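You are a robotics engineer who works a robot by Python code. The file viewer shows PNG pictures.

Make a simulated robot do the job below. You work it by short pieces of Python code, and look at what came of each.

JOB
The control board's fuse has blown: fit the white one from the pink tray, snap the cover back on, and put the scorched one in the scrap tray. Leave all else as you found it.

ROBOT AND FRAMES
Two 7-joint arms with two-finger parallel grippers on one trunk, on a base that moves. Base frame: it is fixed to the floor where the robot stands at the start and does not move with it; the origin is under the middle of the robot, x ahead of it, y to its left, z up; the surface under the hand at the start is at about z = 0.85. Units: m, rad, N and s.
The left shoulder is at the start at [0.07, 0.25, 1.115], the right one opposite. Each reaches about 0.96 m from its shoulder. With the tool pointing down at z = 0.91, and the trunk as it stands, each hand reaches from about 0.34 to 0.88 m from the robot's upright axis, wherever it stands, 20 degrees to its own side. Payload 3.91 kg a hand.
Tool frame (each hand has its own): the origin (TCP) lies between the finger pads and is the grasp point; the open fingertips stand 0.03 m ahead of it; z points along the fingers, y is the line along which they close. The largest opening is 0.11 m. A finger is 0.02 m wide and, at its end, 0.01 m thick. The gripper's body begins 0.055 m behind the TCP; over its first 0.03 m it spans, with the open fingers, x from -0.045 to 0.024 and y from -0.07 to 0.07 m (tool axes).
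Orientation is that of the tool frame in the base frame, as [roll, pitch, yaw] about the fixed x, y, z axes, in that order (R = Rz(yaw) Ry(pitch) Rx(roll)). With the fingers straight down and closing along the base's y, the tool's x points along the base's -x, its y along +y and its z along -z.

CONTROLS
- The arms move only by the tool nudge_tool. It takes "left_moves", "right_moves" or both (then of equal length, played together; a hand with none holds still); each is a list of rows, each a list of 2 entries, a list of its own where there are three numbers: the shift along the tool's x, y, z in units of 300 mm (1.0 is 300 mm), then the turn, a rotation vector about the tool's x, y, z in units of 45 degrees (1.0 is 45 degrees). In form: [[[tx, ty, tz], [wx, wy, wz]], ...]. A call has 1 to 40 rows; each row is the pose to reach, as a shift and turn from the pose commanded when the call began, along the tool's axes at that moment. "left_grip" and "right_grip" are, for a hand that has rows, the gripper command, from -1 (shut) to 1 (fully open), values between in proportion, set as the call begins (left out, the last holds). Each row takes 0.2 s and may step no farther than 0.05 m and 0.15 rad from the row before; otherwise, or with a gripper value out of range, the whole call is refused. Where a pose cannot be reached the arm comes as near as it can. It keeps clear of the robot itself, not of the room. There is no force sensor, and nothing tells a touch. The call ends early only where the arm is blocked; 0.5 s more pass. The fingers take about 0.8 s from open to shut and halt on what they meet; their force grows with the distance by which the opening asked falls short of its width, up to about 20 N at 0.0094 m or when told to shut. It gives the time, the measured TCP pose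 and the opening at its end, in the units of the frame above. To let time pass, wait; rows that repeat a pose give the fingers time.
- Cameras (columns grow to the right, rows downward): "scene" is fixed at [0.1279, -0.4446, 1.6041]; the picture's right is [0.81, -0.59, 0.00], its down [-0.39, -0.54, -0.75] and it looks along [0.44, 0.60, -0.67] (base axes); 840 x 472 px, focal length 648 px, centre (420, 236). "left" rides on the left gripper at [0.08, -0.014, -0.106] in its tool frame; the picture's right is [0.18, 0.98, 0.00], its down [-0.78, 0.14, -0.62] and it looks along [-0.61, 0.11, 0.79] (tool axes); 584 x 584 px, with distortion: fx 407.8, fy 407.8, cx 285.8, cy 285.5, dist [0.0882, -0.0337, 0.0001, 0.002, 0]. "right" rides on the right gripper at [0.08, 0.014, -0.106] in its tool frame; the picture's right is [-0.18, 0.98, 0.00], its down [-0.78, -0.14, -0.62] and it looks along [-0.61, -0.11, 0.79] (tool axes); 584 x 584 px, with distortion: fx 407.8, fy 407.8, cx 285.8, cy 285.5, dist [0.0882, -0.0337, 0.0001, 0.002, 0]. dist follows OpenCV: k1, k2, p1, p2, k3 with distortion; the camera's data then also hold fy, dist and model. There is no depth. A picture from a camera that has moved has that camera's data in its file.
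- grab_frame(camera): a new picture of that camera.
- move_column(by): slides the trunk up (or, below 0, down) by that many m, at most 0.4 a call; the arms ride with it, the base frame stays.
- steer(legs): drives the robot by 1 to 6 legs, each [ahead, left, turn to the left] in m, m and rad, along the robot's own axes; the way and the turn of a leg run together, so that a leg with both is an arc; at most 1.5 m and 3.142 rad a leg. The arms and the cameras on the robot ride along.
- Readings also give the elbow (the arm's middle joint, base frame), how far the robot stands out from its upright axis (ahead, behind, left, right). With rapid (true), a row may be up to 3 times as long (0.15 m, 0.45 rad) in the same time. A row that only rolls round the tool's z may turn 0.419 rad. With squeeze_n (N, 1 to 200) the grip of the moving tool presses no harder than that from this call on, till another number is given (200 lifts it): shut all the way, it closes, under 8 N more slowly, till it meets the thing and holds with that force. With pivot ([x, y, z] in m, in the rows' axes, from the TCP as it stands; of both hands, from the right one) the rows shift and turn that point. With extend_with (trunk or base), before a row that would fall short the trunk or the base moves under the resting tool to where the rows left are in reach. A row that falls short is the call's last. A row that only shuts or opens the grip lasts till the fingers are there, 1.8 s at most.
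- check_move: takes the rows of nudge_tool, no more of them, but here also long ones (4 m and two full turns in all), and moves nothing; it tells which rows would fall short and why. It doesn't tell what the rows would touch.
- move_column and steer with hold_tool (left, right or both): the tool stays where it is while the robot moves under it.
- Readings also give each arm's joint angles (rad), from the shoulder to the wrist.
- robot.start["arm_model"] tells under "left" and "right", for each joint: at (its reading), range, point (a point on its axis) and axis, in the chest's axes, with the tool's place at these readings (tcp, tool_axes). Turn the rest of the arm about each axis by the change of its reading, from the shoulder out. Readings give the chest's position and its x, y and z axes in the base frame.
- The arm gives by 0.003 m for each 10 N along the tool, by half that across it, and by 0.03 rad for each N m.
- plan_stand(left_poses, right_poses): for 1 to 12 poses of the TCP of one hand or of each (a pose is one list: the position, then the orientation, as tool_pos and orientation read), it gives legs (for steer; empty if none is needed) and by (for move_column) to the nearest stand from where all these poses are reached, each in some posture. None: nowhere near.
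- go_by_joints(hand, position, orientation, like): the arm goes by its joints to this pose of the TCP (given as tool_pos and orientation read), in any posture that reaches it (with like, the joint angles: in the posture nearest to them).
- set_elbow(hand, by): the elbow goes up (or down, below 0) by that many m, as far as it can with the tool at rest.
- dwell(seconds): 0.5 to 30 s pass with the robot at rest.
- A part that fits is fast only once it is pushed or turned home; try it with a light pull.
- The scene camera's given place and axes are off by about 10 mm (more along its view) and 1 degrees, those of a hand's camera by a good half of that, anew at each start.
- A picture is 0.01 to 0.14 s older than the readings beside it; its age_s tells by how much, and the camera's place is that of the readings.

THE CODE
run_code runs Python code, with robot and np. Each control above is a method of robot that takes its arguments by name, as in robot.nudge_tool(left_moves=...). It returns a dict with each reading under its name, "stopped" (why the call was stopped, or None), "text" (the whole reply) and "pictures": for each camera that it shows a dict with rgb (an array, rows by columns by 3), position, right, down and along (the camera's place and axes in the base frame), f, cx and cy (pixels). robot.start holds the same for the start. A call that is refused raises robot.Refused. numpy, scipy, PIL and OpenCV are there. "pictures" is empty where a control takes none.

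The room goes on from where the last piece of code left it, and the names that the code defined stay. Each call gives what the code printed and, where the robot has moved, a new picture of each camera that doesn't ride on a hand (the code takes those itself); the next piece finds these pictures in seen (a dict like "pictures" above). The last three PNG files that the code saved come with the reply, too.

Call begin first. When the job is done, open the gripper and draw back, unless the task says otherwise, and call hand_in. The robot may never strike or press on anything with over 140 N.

Request:
begin()

```text
The code runs in /workdir/runs/start0.
clock: 0.0
left_tool_pos: [0.5725, 0.3922, 1.1313]
left_orientation: [3.141, -0.001, -3.14]
left_finger_gap: 0.1101
left_joint angles: [1.758, 1.016, -1.278, 1.632, 1.707, -2.012, 0.661]
left_elbow: [0.2931, 0.5808, 1.1626]
right_tool_pos: [0.6559, -0.1175, 1.0288]
right_orientation: [-3.14, -0.002, -3.141]
right_finger_gap: 0.1101
right_joint angles: [1.571, 0.445, -1.288, 1.442, -1.611, 1.848, -2.15]
right_elbow: [0.4389, -0.4033, 1.122]
trunk travel left (down, up): [-0.55, 0.39]
robot x, y, heading: [0.0006, -0.0025, 0.0]
stands out: [0.71, 0.29, 0.659, 0.486]
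chest position: [0.0043, 0.0005, 1.1155]
chest axes: [[1.0, 0.0, -0.0043], [0.0, 1.0, -0.001], [0.0043, 0.001, 1.0]]
at 0 s; pictures: scene
```

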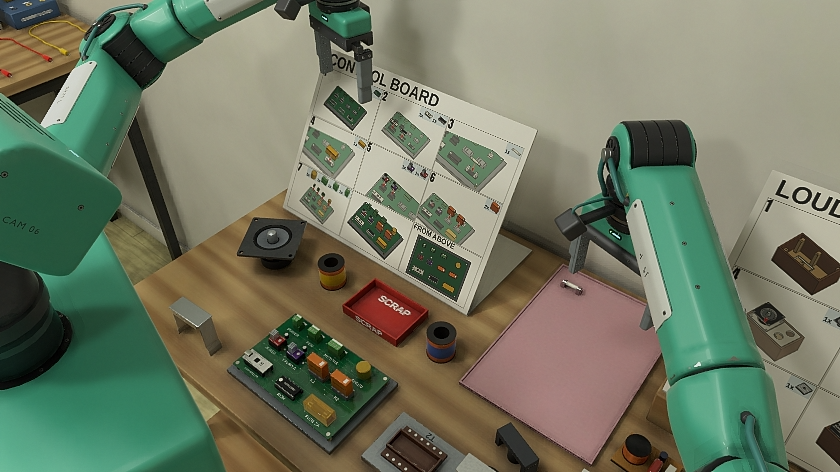

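```python
from PIL import Image
import cv2
print(robot.start.keys())
print(robot.start['text'] if 'text' in robot.start else '')
print(robot.start['arm_model'])
def save(p,name,s=1,box=None):
    im=Image.fromarray(p['rgb'])
    if box: im=im.crop(box)
    if s!=1: im=im.resize((int(im.width*s),int(im.height*s)),Image.LANCZOS)
    im.save(name)
for c in ['left','right','scene']:
    r=robot.grab_frame(camera=c)
    p=r['pictures'][c]
    print({k:v for k,v in p.items() if k!='rgb'})
    save(p,c+'.png',2 if c=='scene' else 1.5)
print(r.keys())
```

```text
dict_keys(['stopped', 'text', 'clock', 'left_tool_pos', 'left_orientation', 'left_finger_gap', 'left_joint angles', 'left_elbow', 'right_tool_pos', 'right_orientation', 'right_finger_gap', 'right_joint angles', 'right_elbow', 'trunk travel left (down, up)', 'robot x, y, heading', 'stands out', 'chest position', 'chest axes', 'pictures', 'arm_model'])
clock: 0.0
left_tool_pos: [0.5725, 0.3922, 1.1313]
left_orientation: [3.141, -0.001, -3.14]
left_finger_gap: 0.1101
left_joint angles: [1.758, 1.016, -1.278, 1.632, 1.707, -2.012, 0.661]
left_elbow: [0.2931, 0.5808, 1.1626]
right_tool_pos: [0.6559, -0.1175, 1.0288]
right_orientation: [-3.14, -0.002, -3.141]
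right_finger_gap: 0.1101
right_joint angles: [1.571, 0.445, -1.288, 1.442, -1.611, 1.848, -2.15]
right_elbow: [0.4389, -0.4033, 1.122]
trunk travel left (down, up): [-0.55, 0.39]
robot x, y, heading: [0.0006, -0.0025, 0.0]
stands out: [0.71, 0.29, 0.659, 0.486]
chest position: [0.0043, 0.0005, 1.1155]
chest axes: [[1.0, 0.0, -0.0043], [0.0, 1.0, -0.001], [0.0043, 0.001, 1.0]]
{'left': {'at': [1.75824, 1.01508, -1.27706, 1.63136, 1.70676, -2.01184, 0.66148], 'range': [[-1.15192, 2.96706], [-0.40143, 2.56563], [-2.56563, 2.56563], [0.03491, 2.51327], [-2.86234, 2.86234], [-2.00713, 2.00713], [-3.00197, 3.00197]], 'point': [[0.0652, 0.1733, 0.0008], [0.0652, 0.2489, 0.0009], [0.1274, 0.3509, 0.013], [0.2873, 0.5786, 0.0502], [0.3826, 0.5291, 0.1038], [0.5614, 0.3892, 0.2124], [0.5618, 0.3893, 0.1574]], 'axis': [[0.0, -1.0, -0.001], [-0.1905, -0.001, 0.9817], [-0.5179, -0.8494, -0.1013], [0.4237, -0.1518, -0.893], [-0.7104, 0.5559, -0.4316], [-0.6142, -0.7891, -0.0055], [-0.0075, -0.0011, 1.0]], 'slides': [False, False, False, False, False, False, False], 'tcp': [0.5628, 0.3894, 0.0224], 'tool_axes': [[-1.0, 0.0, -0.0075], [0.0, 1.0, 0.0011], [0.0075, 0.0011, -1.0]]}, 'right': {'at': [1.57097, 0.44506, -1.28875, 1.44251, -1.61059, 1.84865, -2.15007], 'range': [[-1.15192, 2.96706], [-0.40143, 2.56563], [-2.56563, 2.56563], [0.03491, 2.51327], [-2.86234, 2.86234], [-2.00713, 2.00713], [-3.00197, 3.00197]], 'point': [[0.0652, -0.1755, 0.0004], [0.0652, -0.2511, 0.0004], [0.1736, -0.3027, 0.0008], [0.4345, -0.4059, 0.0074], [0.5135, -0.3214, 0.0398], [0.6454, -0.119, 0.1101], [0.6458, -0.119, 0.0551]], 'axis': [[0.0, -1.0, -0.001], [0.0045, 0.001, -1.0], [0.9026, -0.4304, 0.0036], [-0.1241, -0.2521, 0.9597], [0.5243, 0.8045, 0.2791], [-0.8368, 0.5474, -0.0058], [0.0076, 0.001, -1.0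]], 'slides': [False, False, False, False, False, False, False], 'tcp': [0.6468, -0.1188, -0.0799], 'tool_axes': [[-1.0, 0.0, -0.0076], [0.0, 1.0, 0.001], [0.0076, 0.001, -1.0]]}}
{'position': array([0.4918, 0.3772, 1.2379]), 'right': array([-1.78e-01,  9.84e-01, -6.00e-04]), 'down': array([0.7753, 0.1407, 0.6157]), 'along': array([ 0.606 ,  0.1091, -0.788 ]), 'f': 407.8, 'cx': 285.8, 'cy': 285.5, 'fy': 407.8, 'dist': array([ 0.0882, -0.0337,  0.0001,  0.002 ,  0.    ]), 'model': 'radial', 'age_s': 0.031}
{'position': array([ 0.5765, -0.1032,  1.135 ]), 'right': array([ 0.1796,  0.9837, -0.0011]), 'down': array([ 0.775 , -0.1408,  0.616 ]), 'along': array([ 0.6059, -0.1115, -0.7877]), 'f': 407.8, 'cx': 285.8, 'cy': 285.5, 'fy': 407.8, 'dist': array([ 0.0882, -0.0337,  0.0001,  0.002 ,  0.    ]), 'model': 'radial', 'age_s': 0.045}
{'position': array([ 0.1279, -0.4446,  1.6041]), 'right': array([ 0.8093, -0.5874,  0.    ]), 'down': array([-0.3914, -0.5393, -0.7457]), 'along': array([ 0.438 ,  0.6035, -0.6663]), 'f': 648.4, 'cx': 420.0, 'cy': 236.0, 'age_s': 0.057}
dict_keys(['stopped', 'text', 'taken', 'pictures'])
at 0 s; pictures: left.png, right.png, scene.png
```

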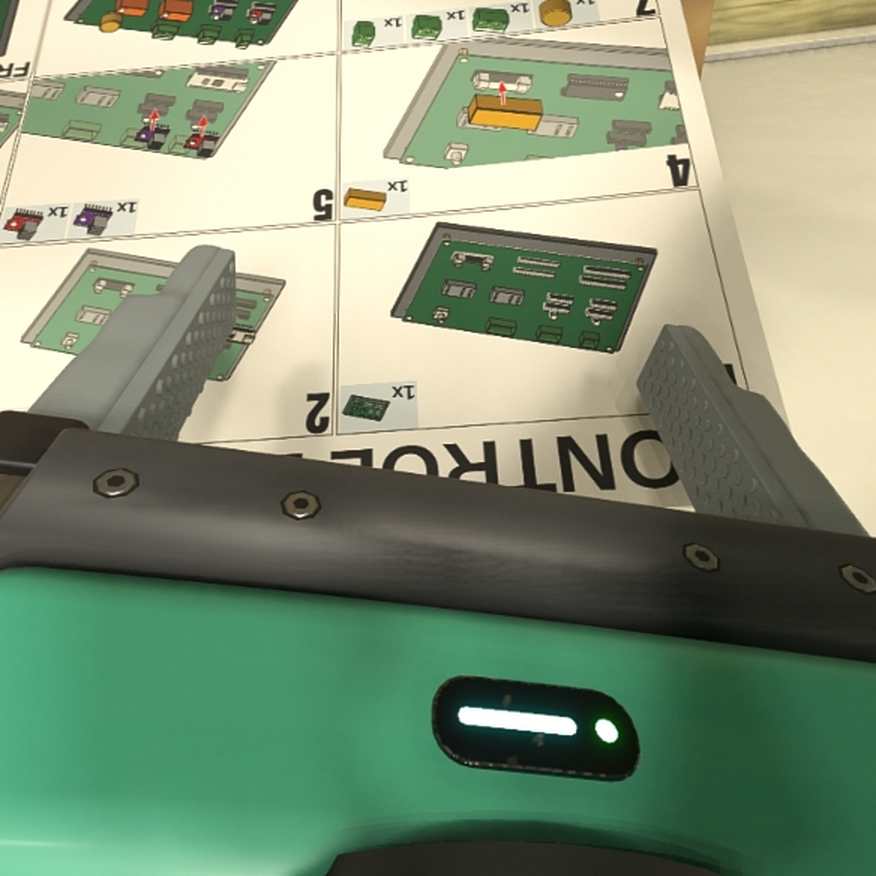

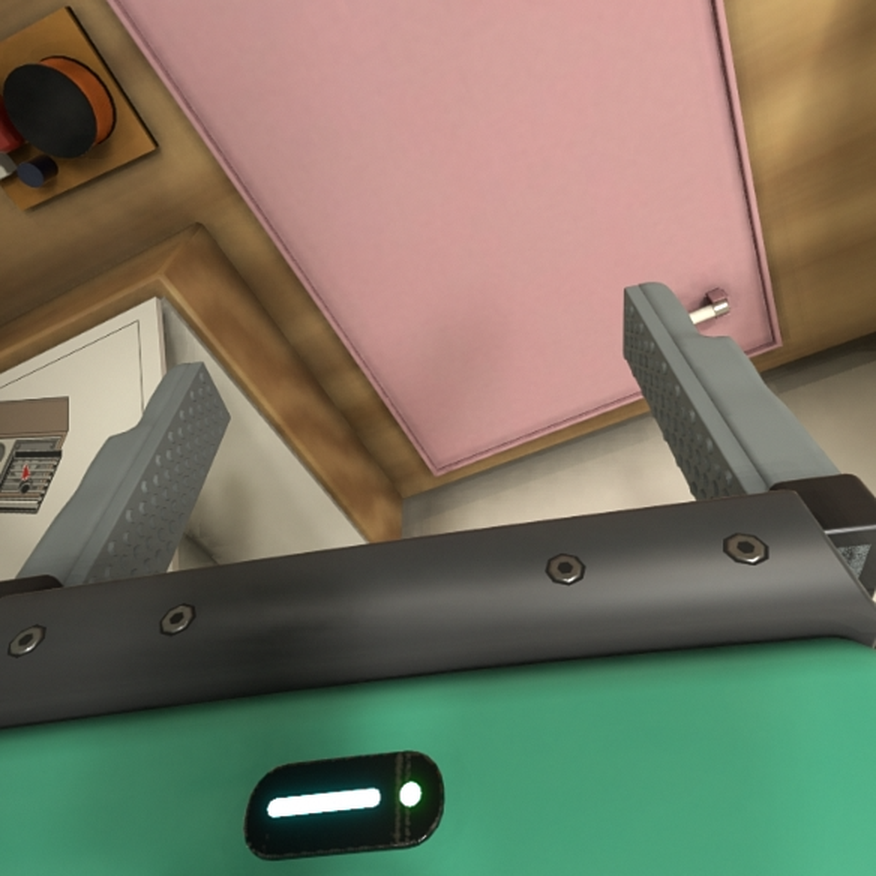

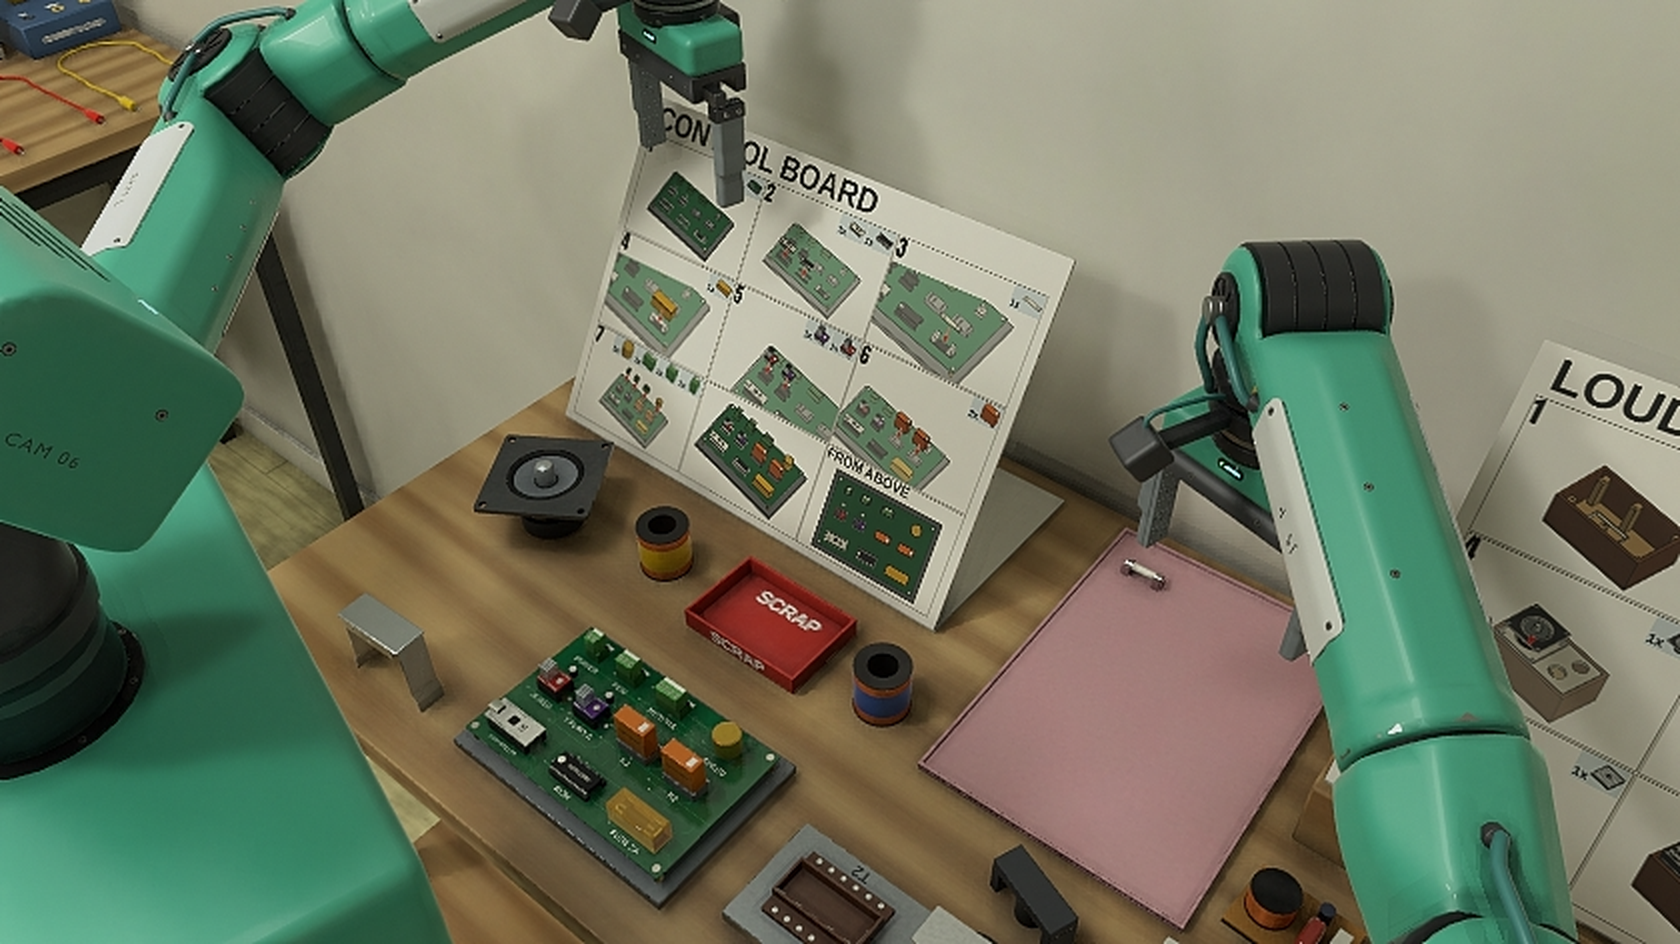

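```python
from scipy.spatial.transform import Rotation as Rot
def ray(p,u,v):
    if 'dist' in p:
        K=np.array([[p['f'],0,p['cx']],[0,p['fy'],p['cy']],[0,0,1.]])
        x,y=cv2.undistortPoints(np.array([[[u,v]]],float),K,np.array(p['dist'],float))[0,0]
    else:
        x,y=(u-p['cx'])/p['f'],(v-p['cy'])/p['f']
    d=np.array(p['along'])+x*np.array(p['right'])+y*np.array(p['down'])
    return np.array(p['position']),d/np.linalg.norm(d)
def onz(p,u,v,z):
    o,d=ray(p,u,v); return o+d*(z-o[2])/d[2]
def proj(p,X):
    X=np.atleast_2d(X)-np.array(p['position'])
    c=np.stack([X@p['right'],X@p['down'],X@p['along']],1)
    if 'dist' in p:
        K=np.array([[p['f'],0,p['cx']],[0,p['fy'],p['cy']],[0,0,1.]])
        return cv2.projectPoints(c,np.zeros(3),np.zeros(3),K,np.array(p['dist'],float))[0][:,0]
    return np.stack([p['cx']+p['f']*c[:,0]/c[:,2],p['cy']+p['f']*c[:,1]/c[:,2]],1)
def tri(obs):
    A=np.zeros((3,3));b=np.zeros(3);L=[]
    for p,u,v in obs:
        o,d=ray(p,u,v);M=np.eye(3)-np.outer(d,d);A+=M;b+=M@o;L.append((M,o))
    X=np.linalg.solve(A,b)
    return X,[round(float(np.linalg.norm(M@(X-o)))*1000,2) for M,o in L]
np.set_printoptions(precision=4,suppress=True,linewidth=150)
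S0=robot.grab_frame(camera='scene')['pictures']['scene']
for n,(u,v,z) in dict(cover=(320,408,.88),fuse=(572,287,.858),scrap=(386,312,.855),b1=(227,371,.86),b2=(330,450,.86),b3=(397,383,.86),b4=(296,314,.865),
   spoolb=(441,332,.89),spooly=(331,261,.89),pk1=(459,382,.855),pk2=(591,464,.855),pk3=(563,264,.855),postertop=(537,129,1.05),posterbot=(467,315,.85),posterbotl=(283,208,.85),t2=(415,450,.87)).items():
    print(n,onz(S0,u,v,z))
save(S0,'a.png',5,(215,300,415,460))
save(S0,'b.png',6,(530,250,630,320))
```

```text
cover [0.3033 0.0171 0.88  ]
fuse [ 0.7422 -0.0089  0.858 ]
scrap [0.4754 0.123  0.855 ]
b1 [0.2326 0.1587 0.86  ]
b2 [ 0.2881 -0.0311  0.86  ]
b3 [0.4134 0.0026 0.86  ]
b4 [0.3588 0.1918 0.865 ]
spoolb [0.5014 0.0194 0.89  ]
spooly [0.4483 0.2369 0.89  ]
pk1 [ 0.4858 -0.0434  0.855 ]
pk2 [ 0.5424 -0.2357  0.855 ]
pk3 [0.7709 0.0387 0.855 ]
postertop [0.7895 0.1536 1.05  ]
posterbot [0.5751 0.0486 0.85  ]
posterbotl [0.4655 0.4484 0.85  ]
t2 [ 0.3713 -0.0986  0.87  ]
at 0 s; pictures: a.png, b.png
```

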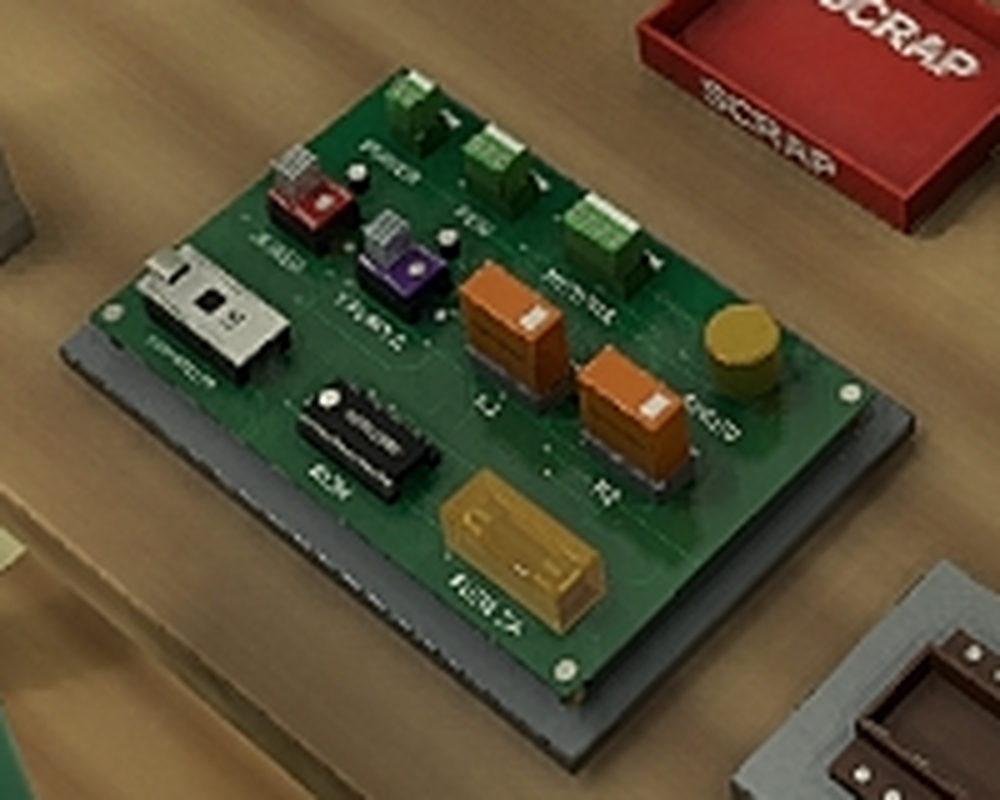

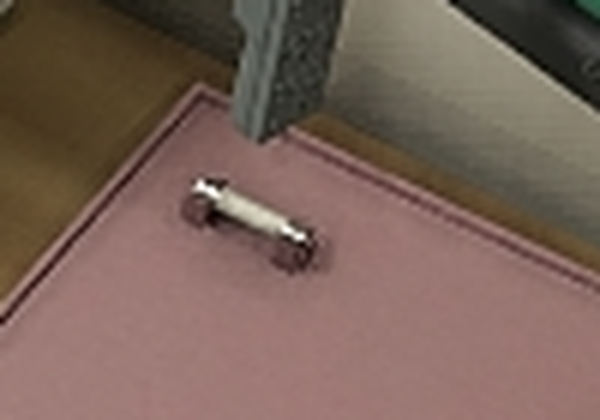

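```python
ST=dict(robot.start)
def upd(r):
    global ST
    for k,v in r.items():
        if k!='pictures': ST[k]=v
    return r
def pose(h):
    return np.array(ST[h+'_tool_pos'],float),Rot.from_euler('xyz',ST[h+'_orientation']).as_matrix()
def Rdown(ang):
    # tool y along base direction ang (deg), fingers down
    a=np.radians(ang);y=np.array([np.cos(a),np.sin(a),0]);z=np.array([0,0,-1.]);return np.stack([np.cross(y,z),y,z],1)
def rpy(R): return [float(v) for v in Rot.from_matrix(R).as_euler('xyz')]
def mkrows(h,pos,R=None,step=0.035,rstep=0.12,nmin=1):
    p0,R0=pose(h)
    t=R0.T@(np.array(pos)-p0)
    w=Rot.from_matrix(R0.T@R).as_rotvec() if R is not None else np.zeros(3)
    n=max(nmin,int(np.ceil(np.linalg.norm(t)/step)),int(np.ceil(np.linalg.norm(w)/rstep)))
    return [[(t*(i/n)/0.3).tolist(),(w*(i/n)/(np.pi/4)).tolist()] for i in range(1,n+1)]
def show(h):
    p,R=pose(h)
    print(h,'pos',p,'yang %.2f'%np.degrees(np.arctan2(R[1,1],R[0,1])),'z',R[:,2],'gap',ST[h+'_finger_gap'],'j',ST[h+'_joint angles'],'stopped',ST.get('stopped'))
def move(h,pos,R=None,grip=None,step=0.035,rstep=0.12,nmin=1,quiet=False,**kw):
    rows=mkrows(h,pos,R,step,rstep,nmin)
    a={h+'_moves':rows}
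    if grip is not None: a[h+'_grip']=grip
    r=upd(robot.nudge_tool(**a,**kw))
    if not quiet: show(h)
    if r['stopped']: print(r['text'])
    return r
def rel(h,d,**kw):
    return move(h,pose(h)[0]+np.array(d),None,**kw)
def chk(h,pos,R=None):
    r=robot.check_move(**{h+'_moves':mkrows(h,pos,R,0.05,0.15)})
    print(r['text']);return r
def pic(c):
    return robot.grab_frame(camera=c)['pictures'][c]
print(onz(S0,563.5,283,.862),onz(S0,580,291,.862))
chk('right',[0.303,0.017,0.91],Rdown(16))
chk('left',[0.303,0.017,0.91],Rdown(196))
chk('left',[0.303,0.017,0.91],Rdown(16))
chk('right',[0.742,-0.009,0.885],Rdown(16))
print(robot.plan_stand(right_poses=[[0.303,0.017,0.90]+rpy(Rdown(16)),[0.303,0.017,1.0]+rpy(Rdown(16)),[0.742,-0.009,0.885]+rpy(Rdown(16)),[0.742,-0.009,1.0]+rpy(Rdown(16))],left_poses=[[0.303,0.017,0.90]+rpy(Rdown(196)),[0.303,0.017,1.0]+rpy(Rdown(196))])['text'])
```

```text
[0.7344 0.0029 0.862 ] [ 0.7428 -0.0247  0.862 ]
every row is in reach
every row is in reach
every row is in reach
every row is in reach
legs: [[0.075, -0.075, 0.0], [0.0, 0.0, 0.262]]
by: 0.0
at 0 s; pictures: scene
```

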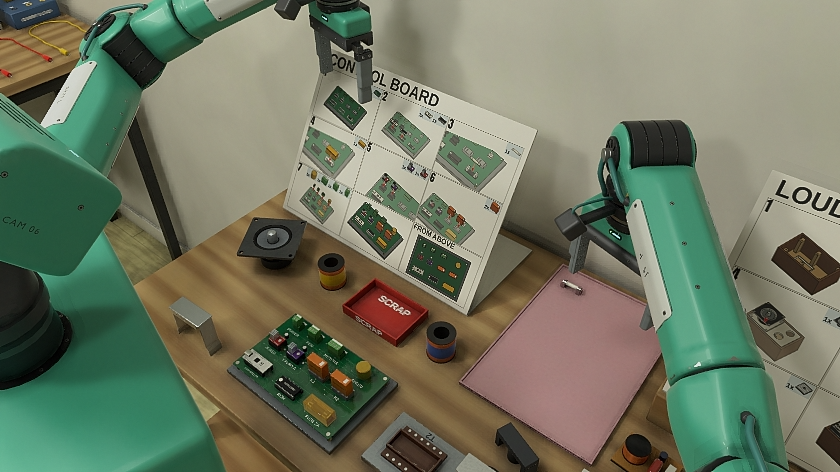

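```python
R0p=pic('right')
for uv in [(415,497),(640,412),(876,338),(780,347),(437,475),(720,303)]:
    X=onz(R0p,uv[0]/1.5,uv[1]/1.5,0.852);print(uv,X,X[:2]@[.961,.276],X[:2]@[-.276,.961])
for uv in [(500,226),(560,258),(635,292),(531,251),(563,264)]:
    X=onz(S0,*uv,0.852);print(uv,X,X[:2]@[.961,.276],X[:2]@[-.276,.961])
move('right',[0.66,-0.06,1.0],Rdown(106))
A1=pic('right');save(A1,'a.png',1.5)
```

```text
(415, 497) [ 0.8478 -0.162   0.852 ] 0.7700459089310308 -0.38970233100663115
(640, 412) [ 0.8041 -0.023   0.852 ] 0.766405346850409 -0.2440110604881494
(876, 338) [0.7775 0.0905 0.852 ] 0.7721329990123473 -0.12756130252750045
(780, 347) [0.7741 0.0454 0.852 ] 0.7564258634220331 -0.16997728837858092
(437, 475) [ 0.8316 -0.1448  0.852 ] 0.7591542710254092 -0.36868090926267977
(720, 303) [0.7423 0.0131 0.852 ] 0.7169939904817603 -0.1923452939861238
(500, 226) [0.7526 0.1749 0.852 ] 0.7715253760601408 -0.039652483475591103
(560, 258) [0.7798 0.0539 0.852 ] 0.7642551176271611 -0.16345623495115166
(635, 292) [ 0.8201 -0.0718  0.852 ] 0.7683268223273857 -0.2954033761307481
(531, 251) [0.7523 0.0951 0.852 ] 0.7491947729494361 -0.11628947389746468
(563, 264) [0.7735 0.0406 0.852 ] 0.7545433376556175 -0.17442346533529557
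right pos [ 0.6594 -0.0616  1.0011] yang 105.96 z [-0.001   0.0035 -1.    ] gap 0.1101 j [1.578, 0.342, -1.368, 1.384, -1.606, 1.765, -2.379] stopped None
at 1 s; pictures: scene, a.png
```

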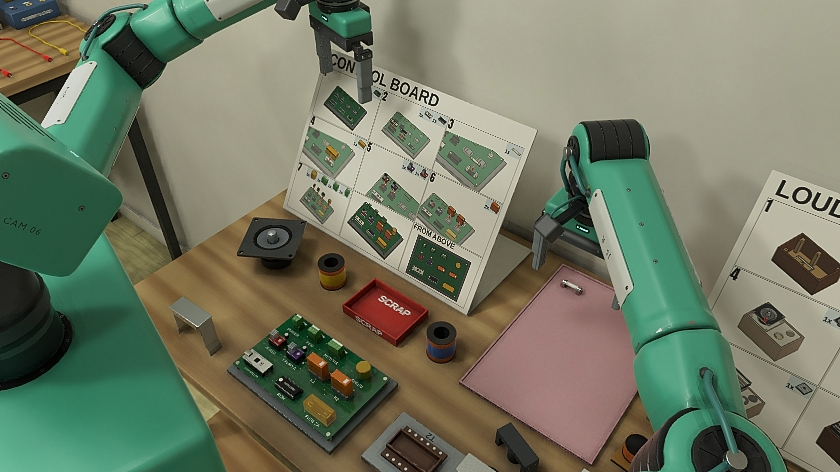

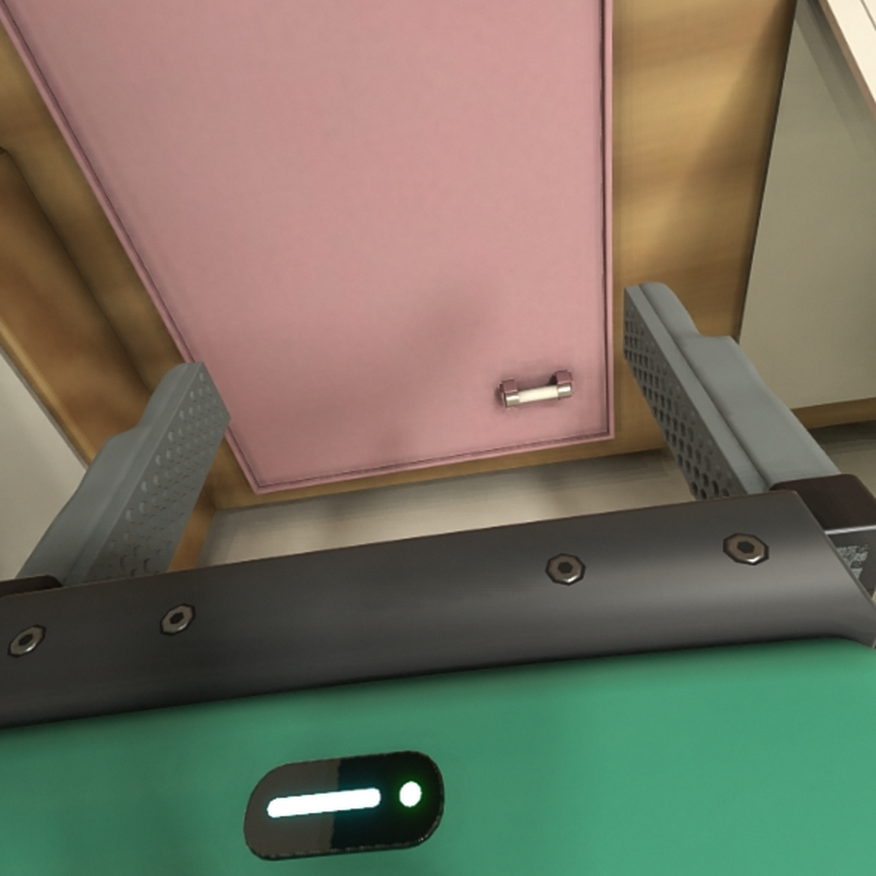

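```python
EA=np.array([np.cos(np.radians(16)),np.sin(np.radians(16)),0]);EB=np.array([-EA[1],EA[0],0]);EZ=np.array([0,0,1.])
def W(a,b,z): return a*EA+b*EB+z*EZ
def T(X): return np.array([X@EA,X@EB,X[2]])
move('right',W(0.675,-0.225,0.925),Rdown(106))
A2=pic('right');save(A2,'a.png',1.5)
c=proj(A2,W(.712,-.21,.86))[0];print(c)
save(A2,'b.png',6,(int(c[0]-80),int(c[1]-60),int(c[0]+80),int(c[1]+60)))
```

```text
right pos [ 0.7123 -0.031   0.9256] yang 105.96 z [ 0.0035 -0.0048 -1.    ] gap 0.1101 j [1.504, 0.201, -1.435, 1.122, -1.689, 1.651, -2.508] stopped None
[330.1229 252.9872]
at 3 s; pictures: scene, a.png, b.png
```

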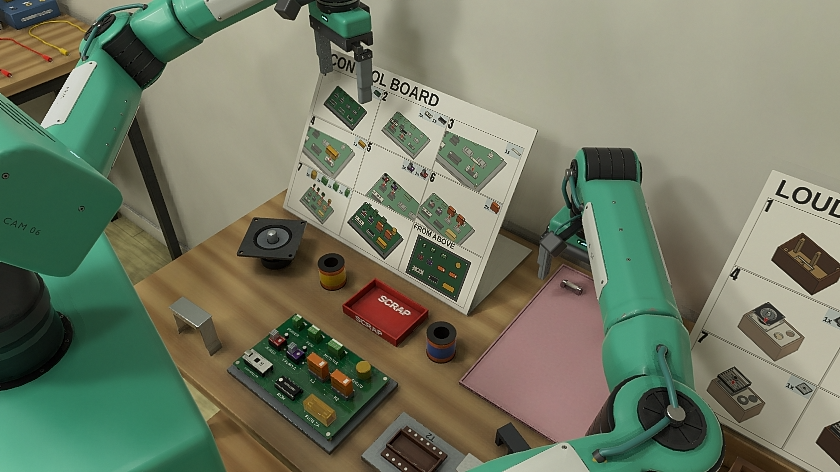

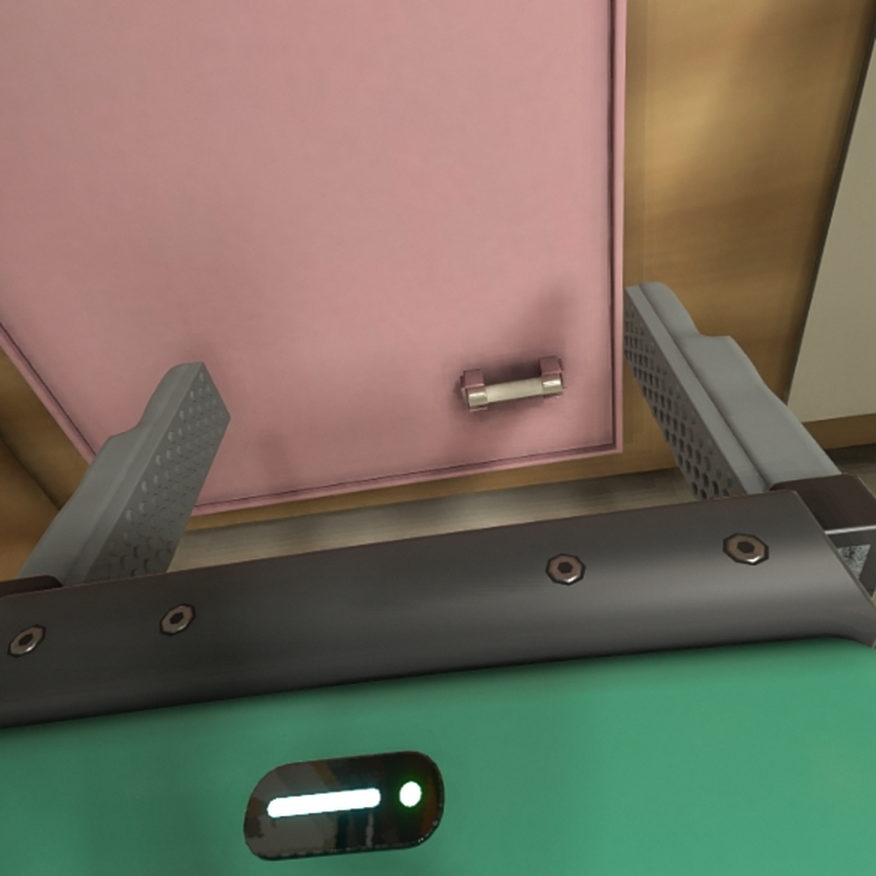

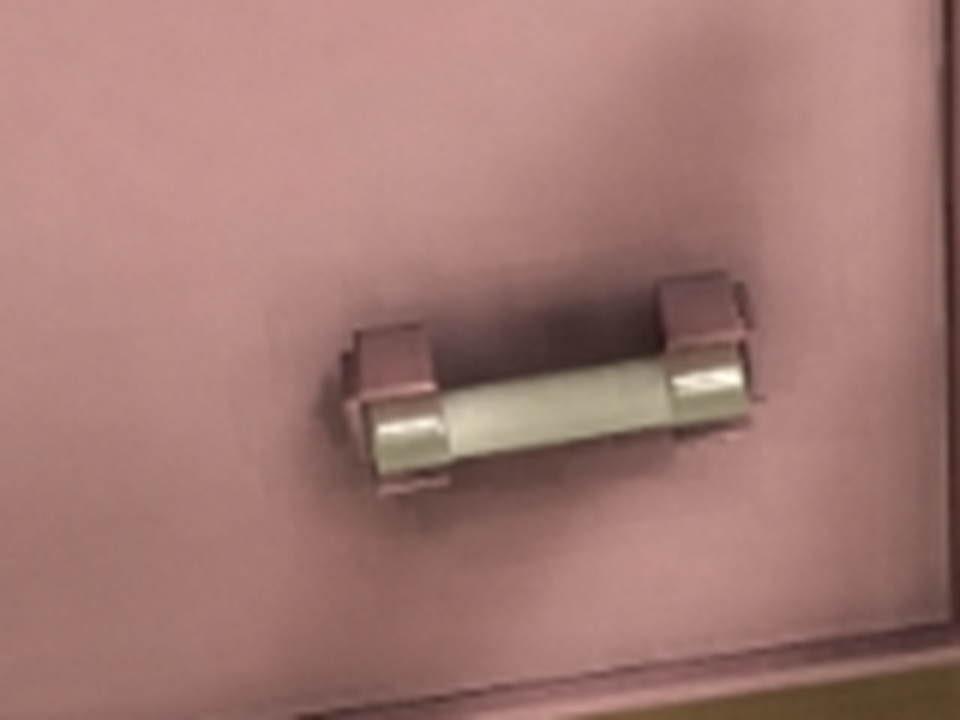

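```python
L0p=pic('left')
for uv in [(720,52),(870,36)]:
    print(T(onz(L0p,uv[0]/1.5,uv[1]/1.5,0.0)))
for uv in [(120,217),(165,245)]:
    print(T(onz(S0,*uv,0.0)))
x0,y0=int(c[0]-80),int(c[1]-60)
f2l=(x0+410/6-.5,y0+438/6-.5);f2r=(x0+708/6-.5,y0+388/6-.5)
save(A1,'b.png',8,(320,235,400,285))
move('right',W(0.62,-0.225,1.0),Rdown(106))
move('right',W(0.45,-0.15,1.02),Rdown(60))
move('right',W(0.31,-0.07,0.98),Rdown(16))
B1=pic('right');save(B1,'a.png',1.5)
```

```text
[0.7845 0.6973 0.    ]
[0.7917 0.9344 0.    ]
[0.7913 1.618  0.    ]
[0.8013 1.3473 0.    ]
right pos [ 0.6569 -0.0426  0.9993] yang 105.85 z [ 0.0008  0.0008 -1.    ] gap 0.1101 j [1.58, 0.305, -1.377, 1.37, -1.606, 1.761, -2.358] stopped None
right pos [ 0.4731 -0.0232  1.0211] yang 60.34 z [ 0.      0.0041 -1.    ] gap 0.1101 j [1.651, 0.405, -1.389, 1.944, -1.428, 1.735, -1.066] stopped None
right pos [0.3163 0.0183 0.9794] yang 15.88 z [ 0.0041 -0.0051 -1.    ] gap 0.1101 j [1.665, 0.227, -1.47, 2.264, -1.426, 1.611, 0.199] stopped None
at 8 s; pictures: scene, b.png, a.png
```

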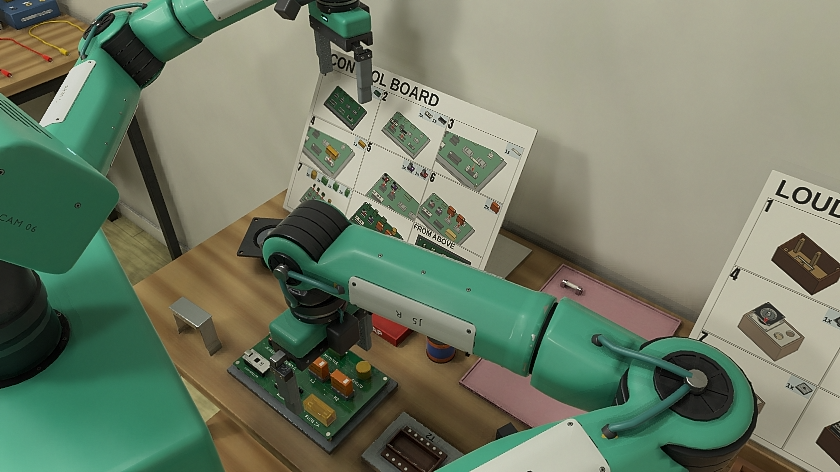

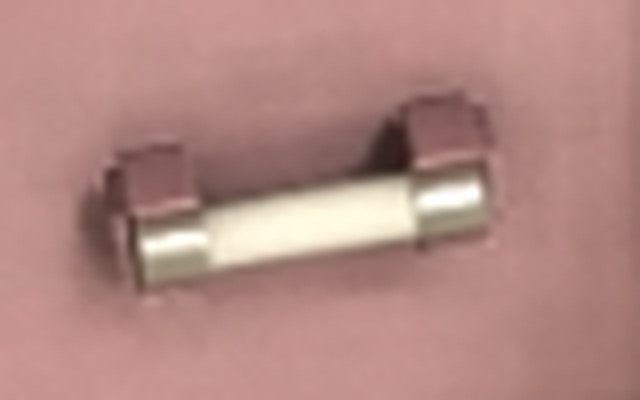

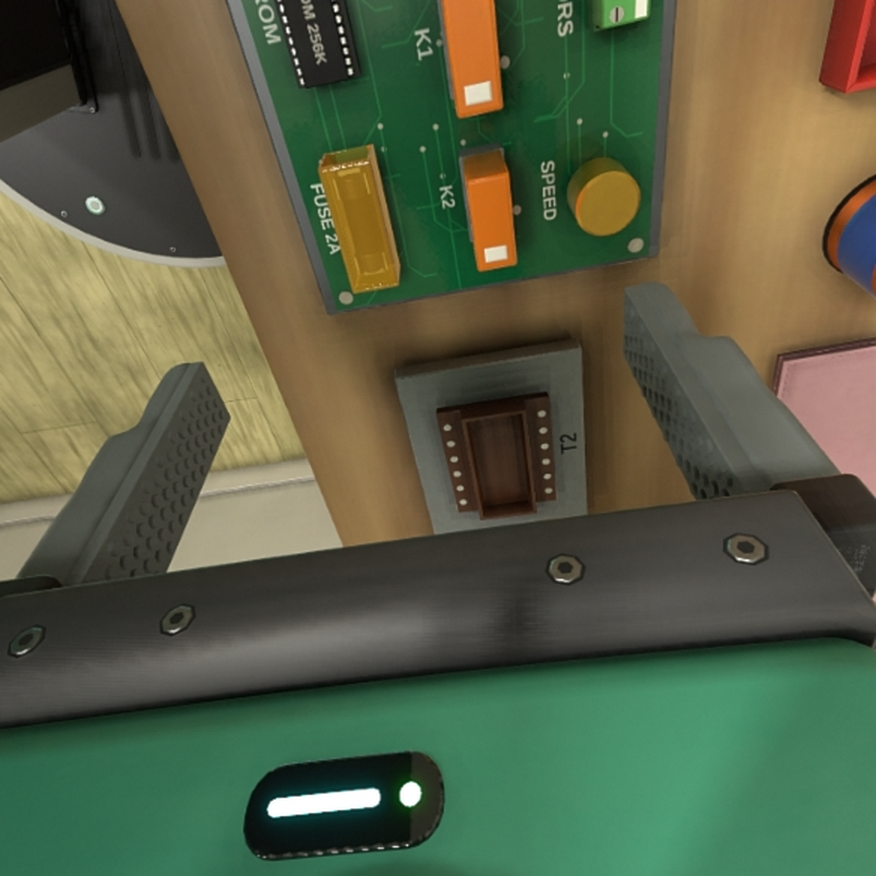

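```python
def view(h):
    p=pic(h);p['tp'],p['tR']=pose(h);p['gap']=ST[h+'_finger_gap'];return p
VR=[view('right')]
for (a,b,z,ang) in [(0.32,-0.06,0.955,60),(0.33,-0.05,0.955,106),(0.32,-0.05,0.96,150),(0.30,-0.06,0.945,16),(0.33,-0.02,0.96,-30),(0.31,-0.05,0.955,-74)]:
    move('right',W(a,b,z),Rdown(ang));VR.append(view('right'))
def sheet(ps,name,cols=3,s=1,box=(0,0,584,400)):
    w,h=int((box[2]-box[0])*s),int((box[3]-box[1])*s)
    im=Image.new('RGB',(w*cols,h*int(np.ceil(len(ps)/cols))))
    for i,p in enumerate(ps):
        im.paste(Image.fromarray(p['rgb']).crop(box).resize((w,h),Image.LANCZOS),((i%cols)*w,(i//cols)*h))
    im.save(name)
sheet(VR[1:],'a.png')
```

```text
right pos [0.3258 0.0326 0.954 ] yang 60.29 z [-0.0106 -0.0004 -0.9999] gap 0.1101 j [1.614, 0.201, -1.485, 2.218, -1.475, 1.616, -0.6] stopped None
right pos [0.3294 0.043  0.9568] yang 105.62 z [ 0.006   0.0044 -1.    ] gap 0.1101 j [1.592, 0.176, -1.464, 2.192, -1.499, 1.648, -1.395] stopped None
right pos [0.3227 0.0402 0.9592] yang 150.19 z [-0.0055 -0.0003 -1.    ] gap 0.1101 j [1.569, 0.171, -1.44, 2.208, -1.494, 1.677, -2.15] stopped None
right pos [0.3041 0.0235 0.944 ] yang 15.65 z [ 0.0091 -0.0006 -1.    ] gap 0.1101 j [1.632, 0.195, -1.518, 2.285, -1.492, 1.585, 0.246] stopped None
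right pos [0.3228 0.0732 0.96  ] yang -29.90 z [-0.004  -0.0058 -1.    ] gap 0.1101 j [1.677, 0.096, -1.513, 2.128, -1.443, 1.573, 0.986] stopped None
right pos [0.3125 0.0358 0.9566] yang -74.24 z [-0.0048  0.0024 -1.    ] gap 0.1101 j [1.705, 0.183, -1.539, 2.239, -1.435, 1.529, 1.778] stopped None
at 21 s; pictures: scene, a.png
```

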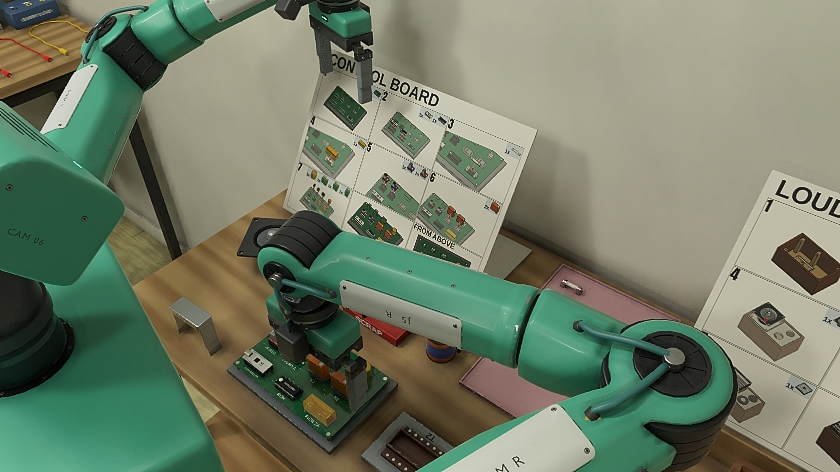

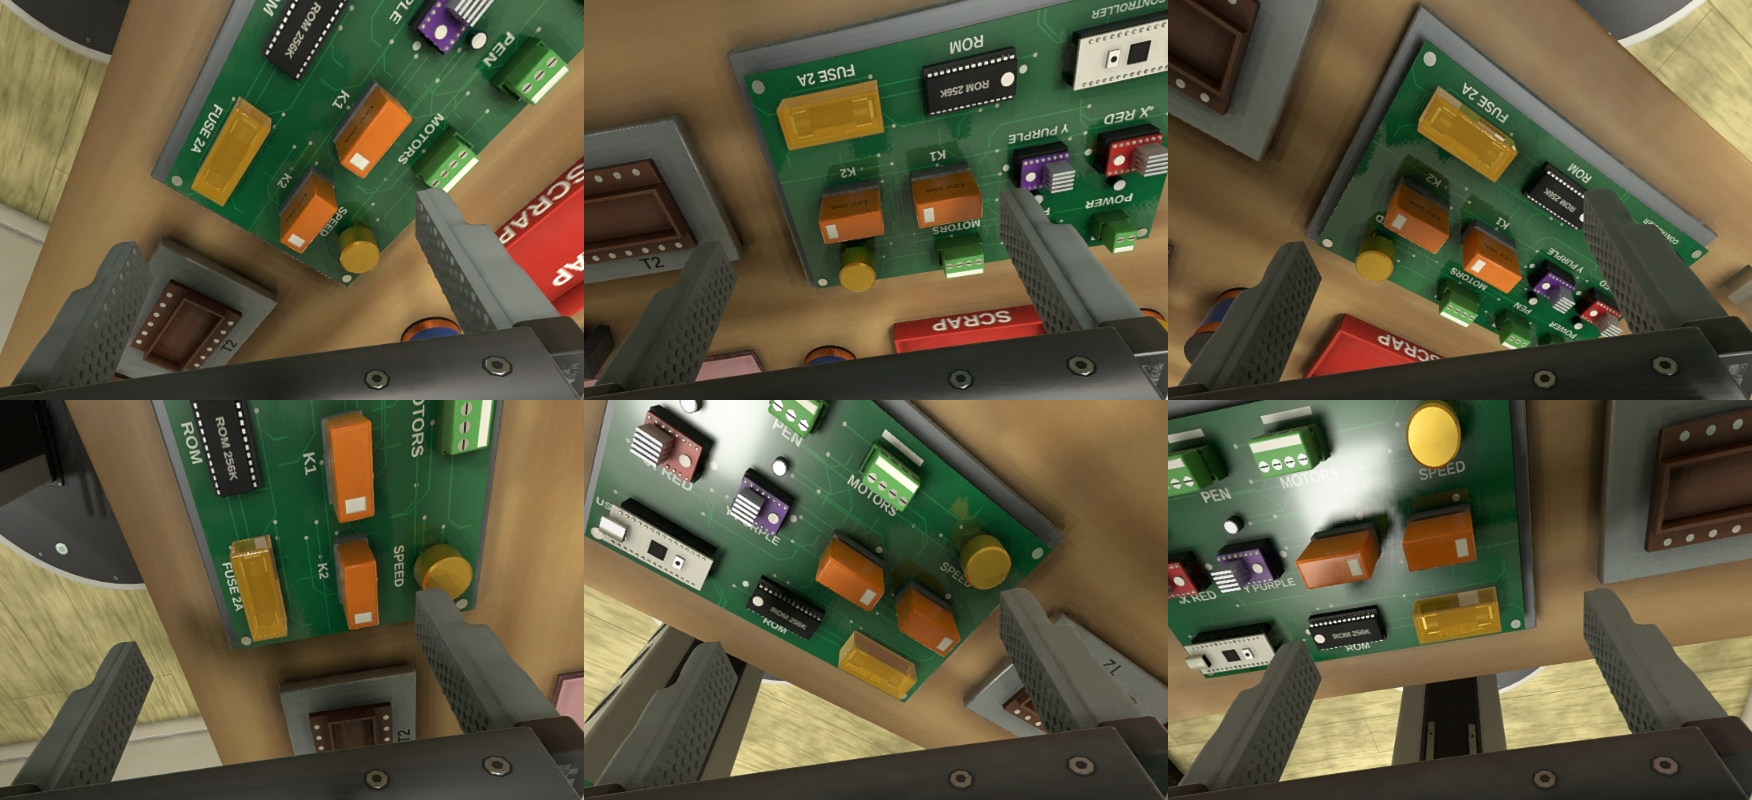

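```python
def tilt(R,rx=0,ry=0): return R@Rot.from_rotvec(np.radians([rx,ry,0])).as_matrix()
move('right',W(0.31,-0.05,0.97),Rdown(16))
for (a,b,z,R) in [(0.31,-0.085,0.95,tilt(Rdown(16),0,22)),(0.31,-0.05,0.965,tilt(Rdown(16),18,0)),(0.29,-0.05,0.965,tilt(Rdown(16),-12,0))]:
    move('right',W(a,b,z),R);VR.append(view('right'))
sheet(VR[-3:],'a.png')
for p in VR:
    print(p['tR'].T@(p['position']-p['tp']),p['tR'].T@p['along'],p['tR'].T@p['right'],p['age_s'])
r=robot.grab_frame(camera='right');print(r['text'],r['taken'])
```

```text
right pos [0.3108 0.0388 0.9673] yang 16.34 z [ 0.0037  0.0001 -1.    ] gap 0.1101 j [1.651, 0.166, -1.461, 2.231, -1.44, 1.621, 0.215] stopped None
right pos [0.3228 0.0035 0.952 ] yang 16.21 z [-0.1032  0.3659 -0.9249] gap 0.1101 j [1.44, 0.487, -1.386, 2.377, -1.578, 1.353, 0.023] stopped None
right pos [0.3106 0.0379 0.9649] yang 15.83 z [-0.2987 -0.0879 -0.9503] gap 0.1101 j [1.564, 0.18, -1.461, 2.089, -1.21, 1.646, 0.091] stopped None
right pos [0.2924 0.0319 0.9644] yang 15.77 z [ 0.2026  0.0519 -0.9779] gap 0.1101 j [1.707, 0.129, -1.515, 2.374, -1.62, 1.609, 0.4] stopped None
[ 0.0792  0.0144 -0.1074] [-0.6046 -0.1128  0.7886] [-0.1805  0.9836  0.0023] 0.022
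[ 0.0792  0.0138 -0.1076] [-0.6067 -0.1096  0.7875] [-0.1802  0.9836 -0.0018] 0.051
[ 0.0778  0.0146 -0.1068] [-0.6038 -0.1097  0.7895] [-0.1784  0.9839  0.0002] 0.047
[ 0.0801  0.0148 -0.1058] [-0.6054 -0.1104  0.7882] [-0.1784  0.984   0.0008] 0.043
[ 0.0811  0.016  -0.1075] [-0.6052 -0.1114  0.7882] [-0.1769  0.9843  0.0034] 0.05
[ 0.0795  0.0163 -0.1078] [-0.6049 -0.1118  0.7884] [-0.1792  0.9838  0.0021] 0.029
[ 0.0805  0.015  -0.1061] [-0.6054 -0.1104  0.7882] [-0.1764  0.9844  0.0023] 0.042
[ 0.0785  0.0148 -0.1052] [-0.6063 -0.1104  0.7876] [-0.1781  0.984   0.0008] 0.047
[ 0.0789  0.0162 -0.1049] [-0.605  -0.111   0.7885] [-0.1803  0.9837 -0.    ] 0.044
[ 0.0792  0.014  -0.107 ] [-0.6037 -0.1082  0.7899] [-0.1772  0.9841 -0.0007] 0.041
taken
at 29 s; pictures: scene, a.png
```

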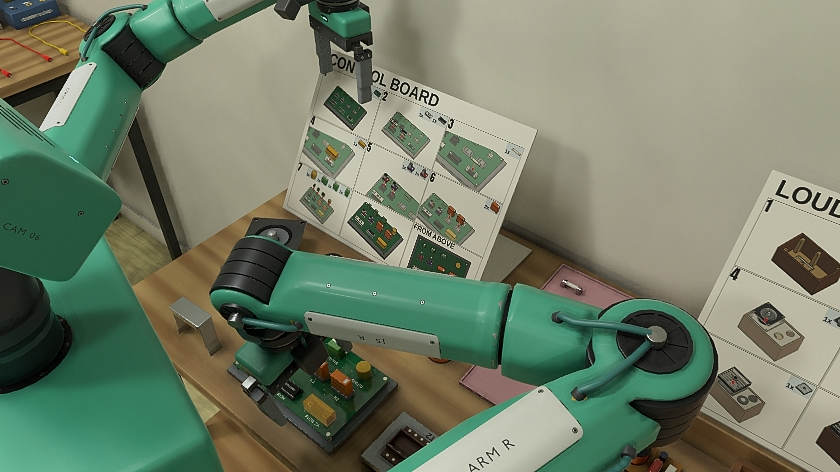

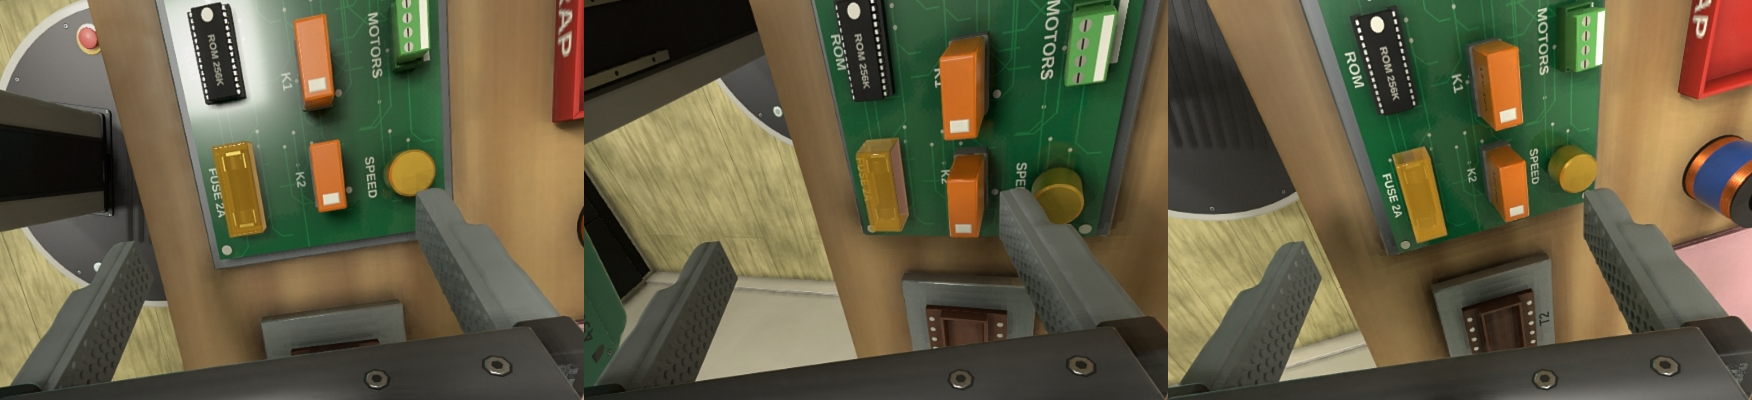

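```python
def ortho(p,z,a0,a1,b0,b1,res=0.00025):
    # image: columns along -b (right), rows along -a (down)
    bs=np.arange(b1,b0,-res);as_=np.arange(a1,a0,-res)
    Bm,Am=np.meshgrid(bs,as_)
    X=Am.reshape(-1,1)*EA+Bm.reshape(-1,1)*EB+z*EZ
    uv=projf(p,X).reshape(len(as_),len(bs),2).astype(np.float32)
    im=cv2.remap(p['rgb'],uv[...,0],uv[...,1],cv2.INTER_CUBIC)
    return im,uv
def dproj(c,p=None):
    x=c[:,0]/c[:,2];y=c[:,1]/c[:,2];r2=x*x+y*y
    k1,k2,p1,p2=0.0882,-0.0337,0.0001,0.002
    r2c=np.minimum(r2,1.5)
    s=1+k1*r2c+k2*r2c*r2c
    return np.stack([285.8+407.8*(x*s+2*p1*x*y+p2*(r2+2*x*x)),285.5+407.8*(y*s+p1*(r2+2*y*y)+2*p2*x*y)],1)
def projf(p,X):
    if 'dist' not in p: return proj(p,X)
    X=np.atleast_2d(X)-p['position']
    return dproj(np.stack([X@p['right'],X@p['down'],X@p['along']],1))
ims=[ortho(p,0.866,0.26,0.41,-0.12,0.05)[0] for p in VR]
im=np.vstack([np.hstack(ims[:5]),np.hstack(ims[5:10])])
Image.fromarray(im).resize((im.shape[1]*6//10,im.shape[0]*6//10),Image.LANCZOS).save('a.png')
```

```text
at 29 s; pictures: none, as the robot has not moved
```

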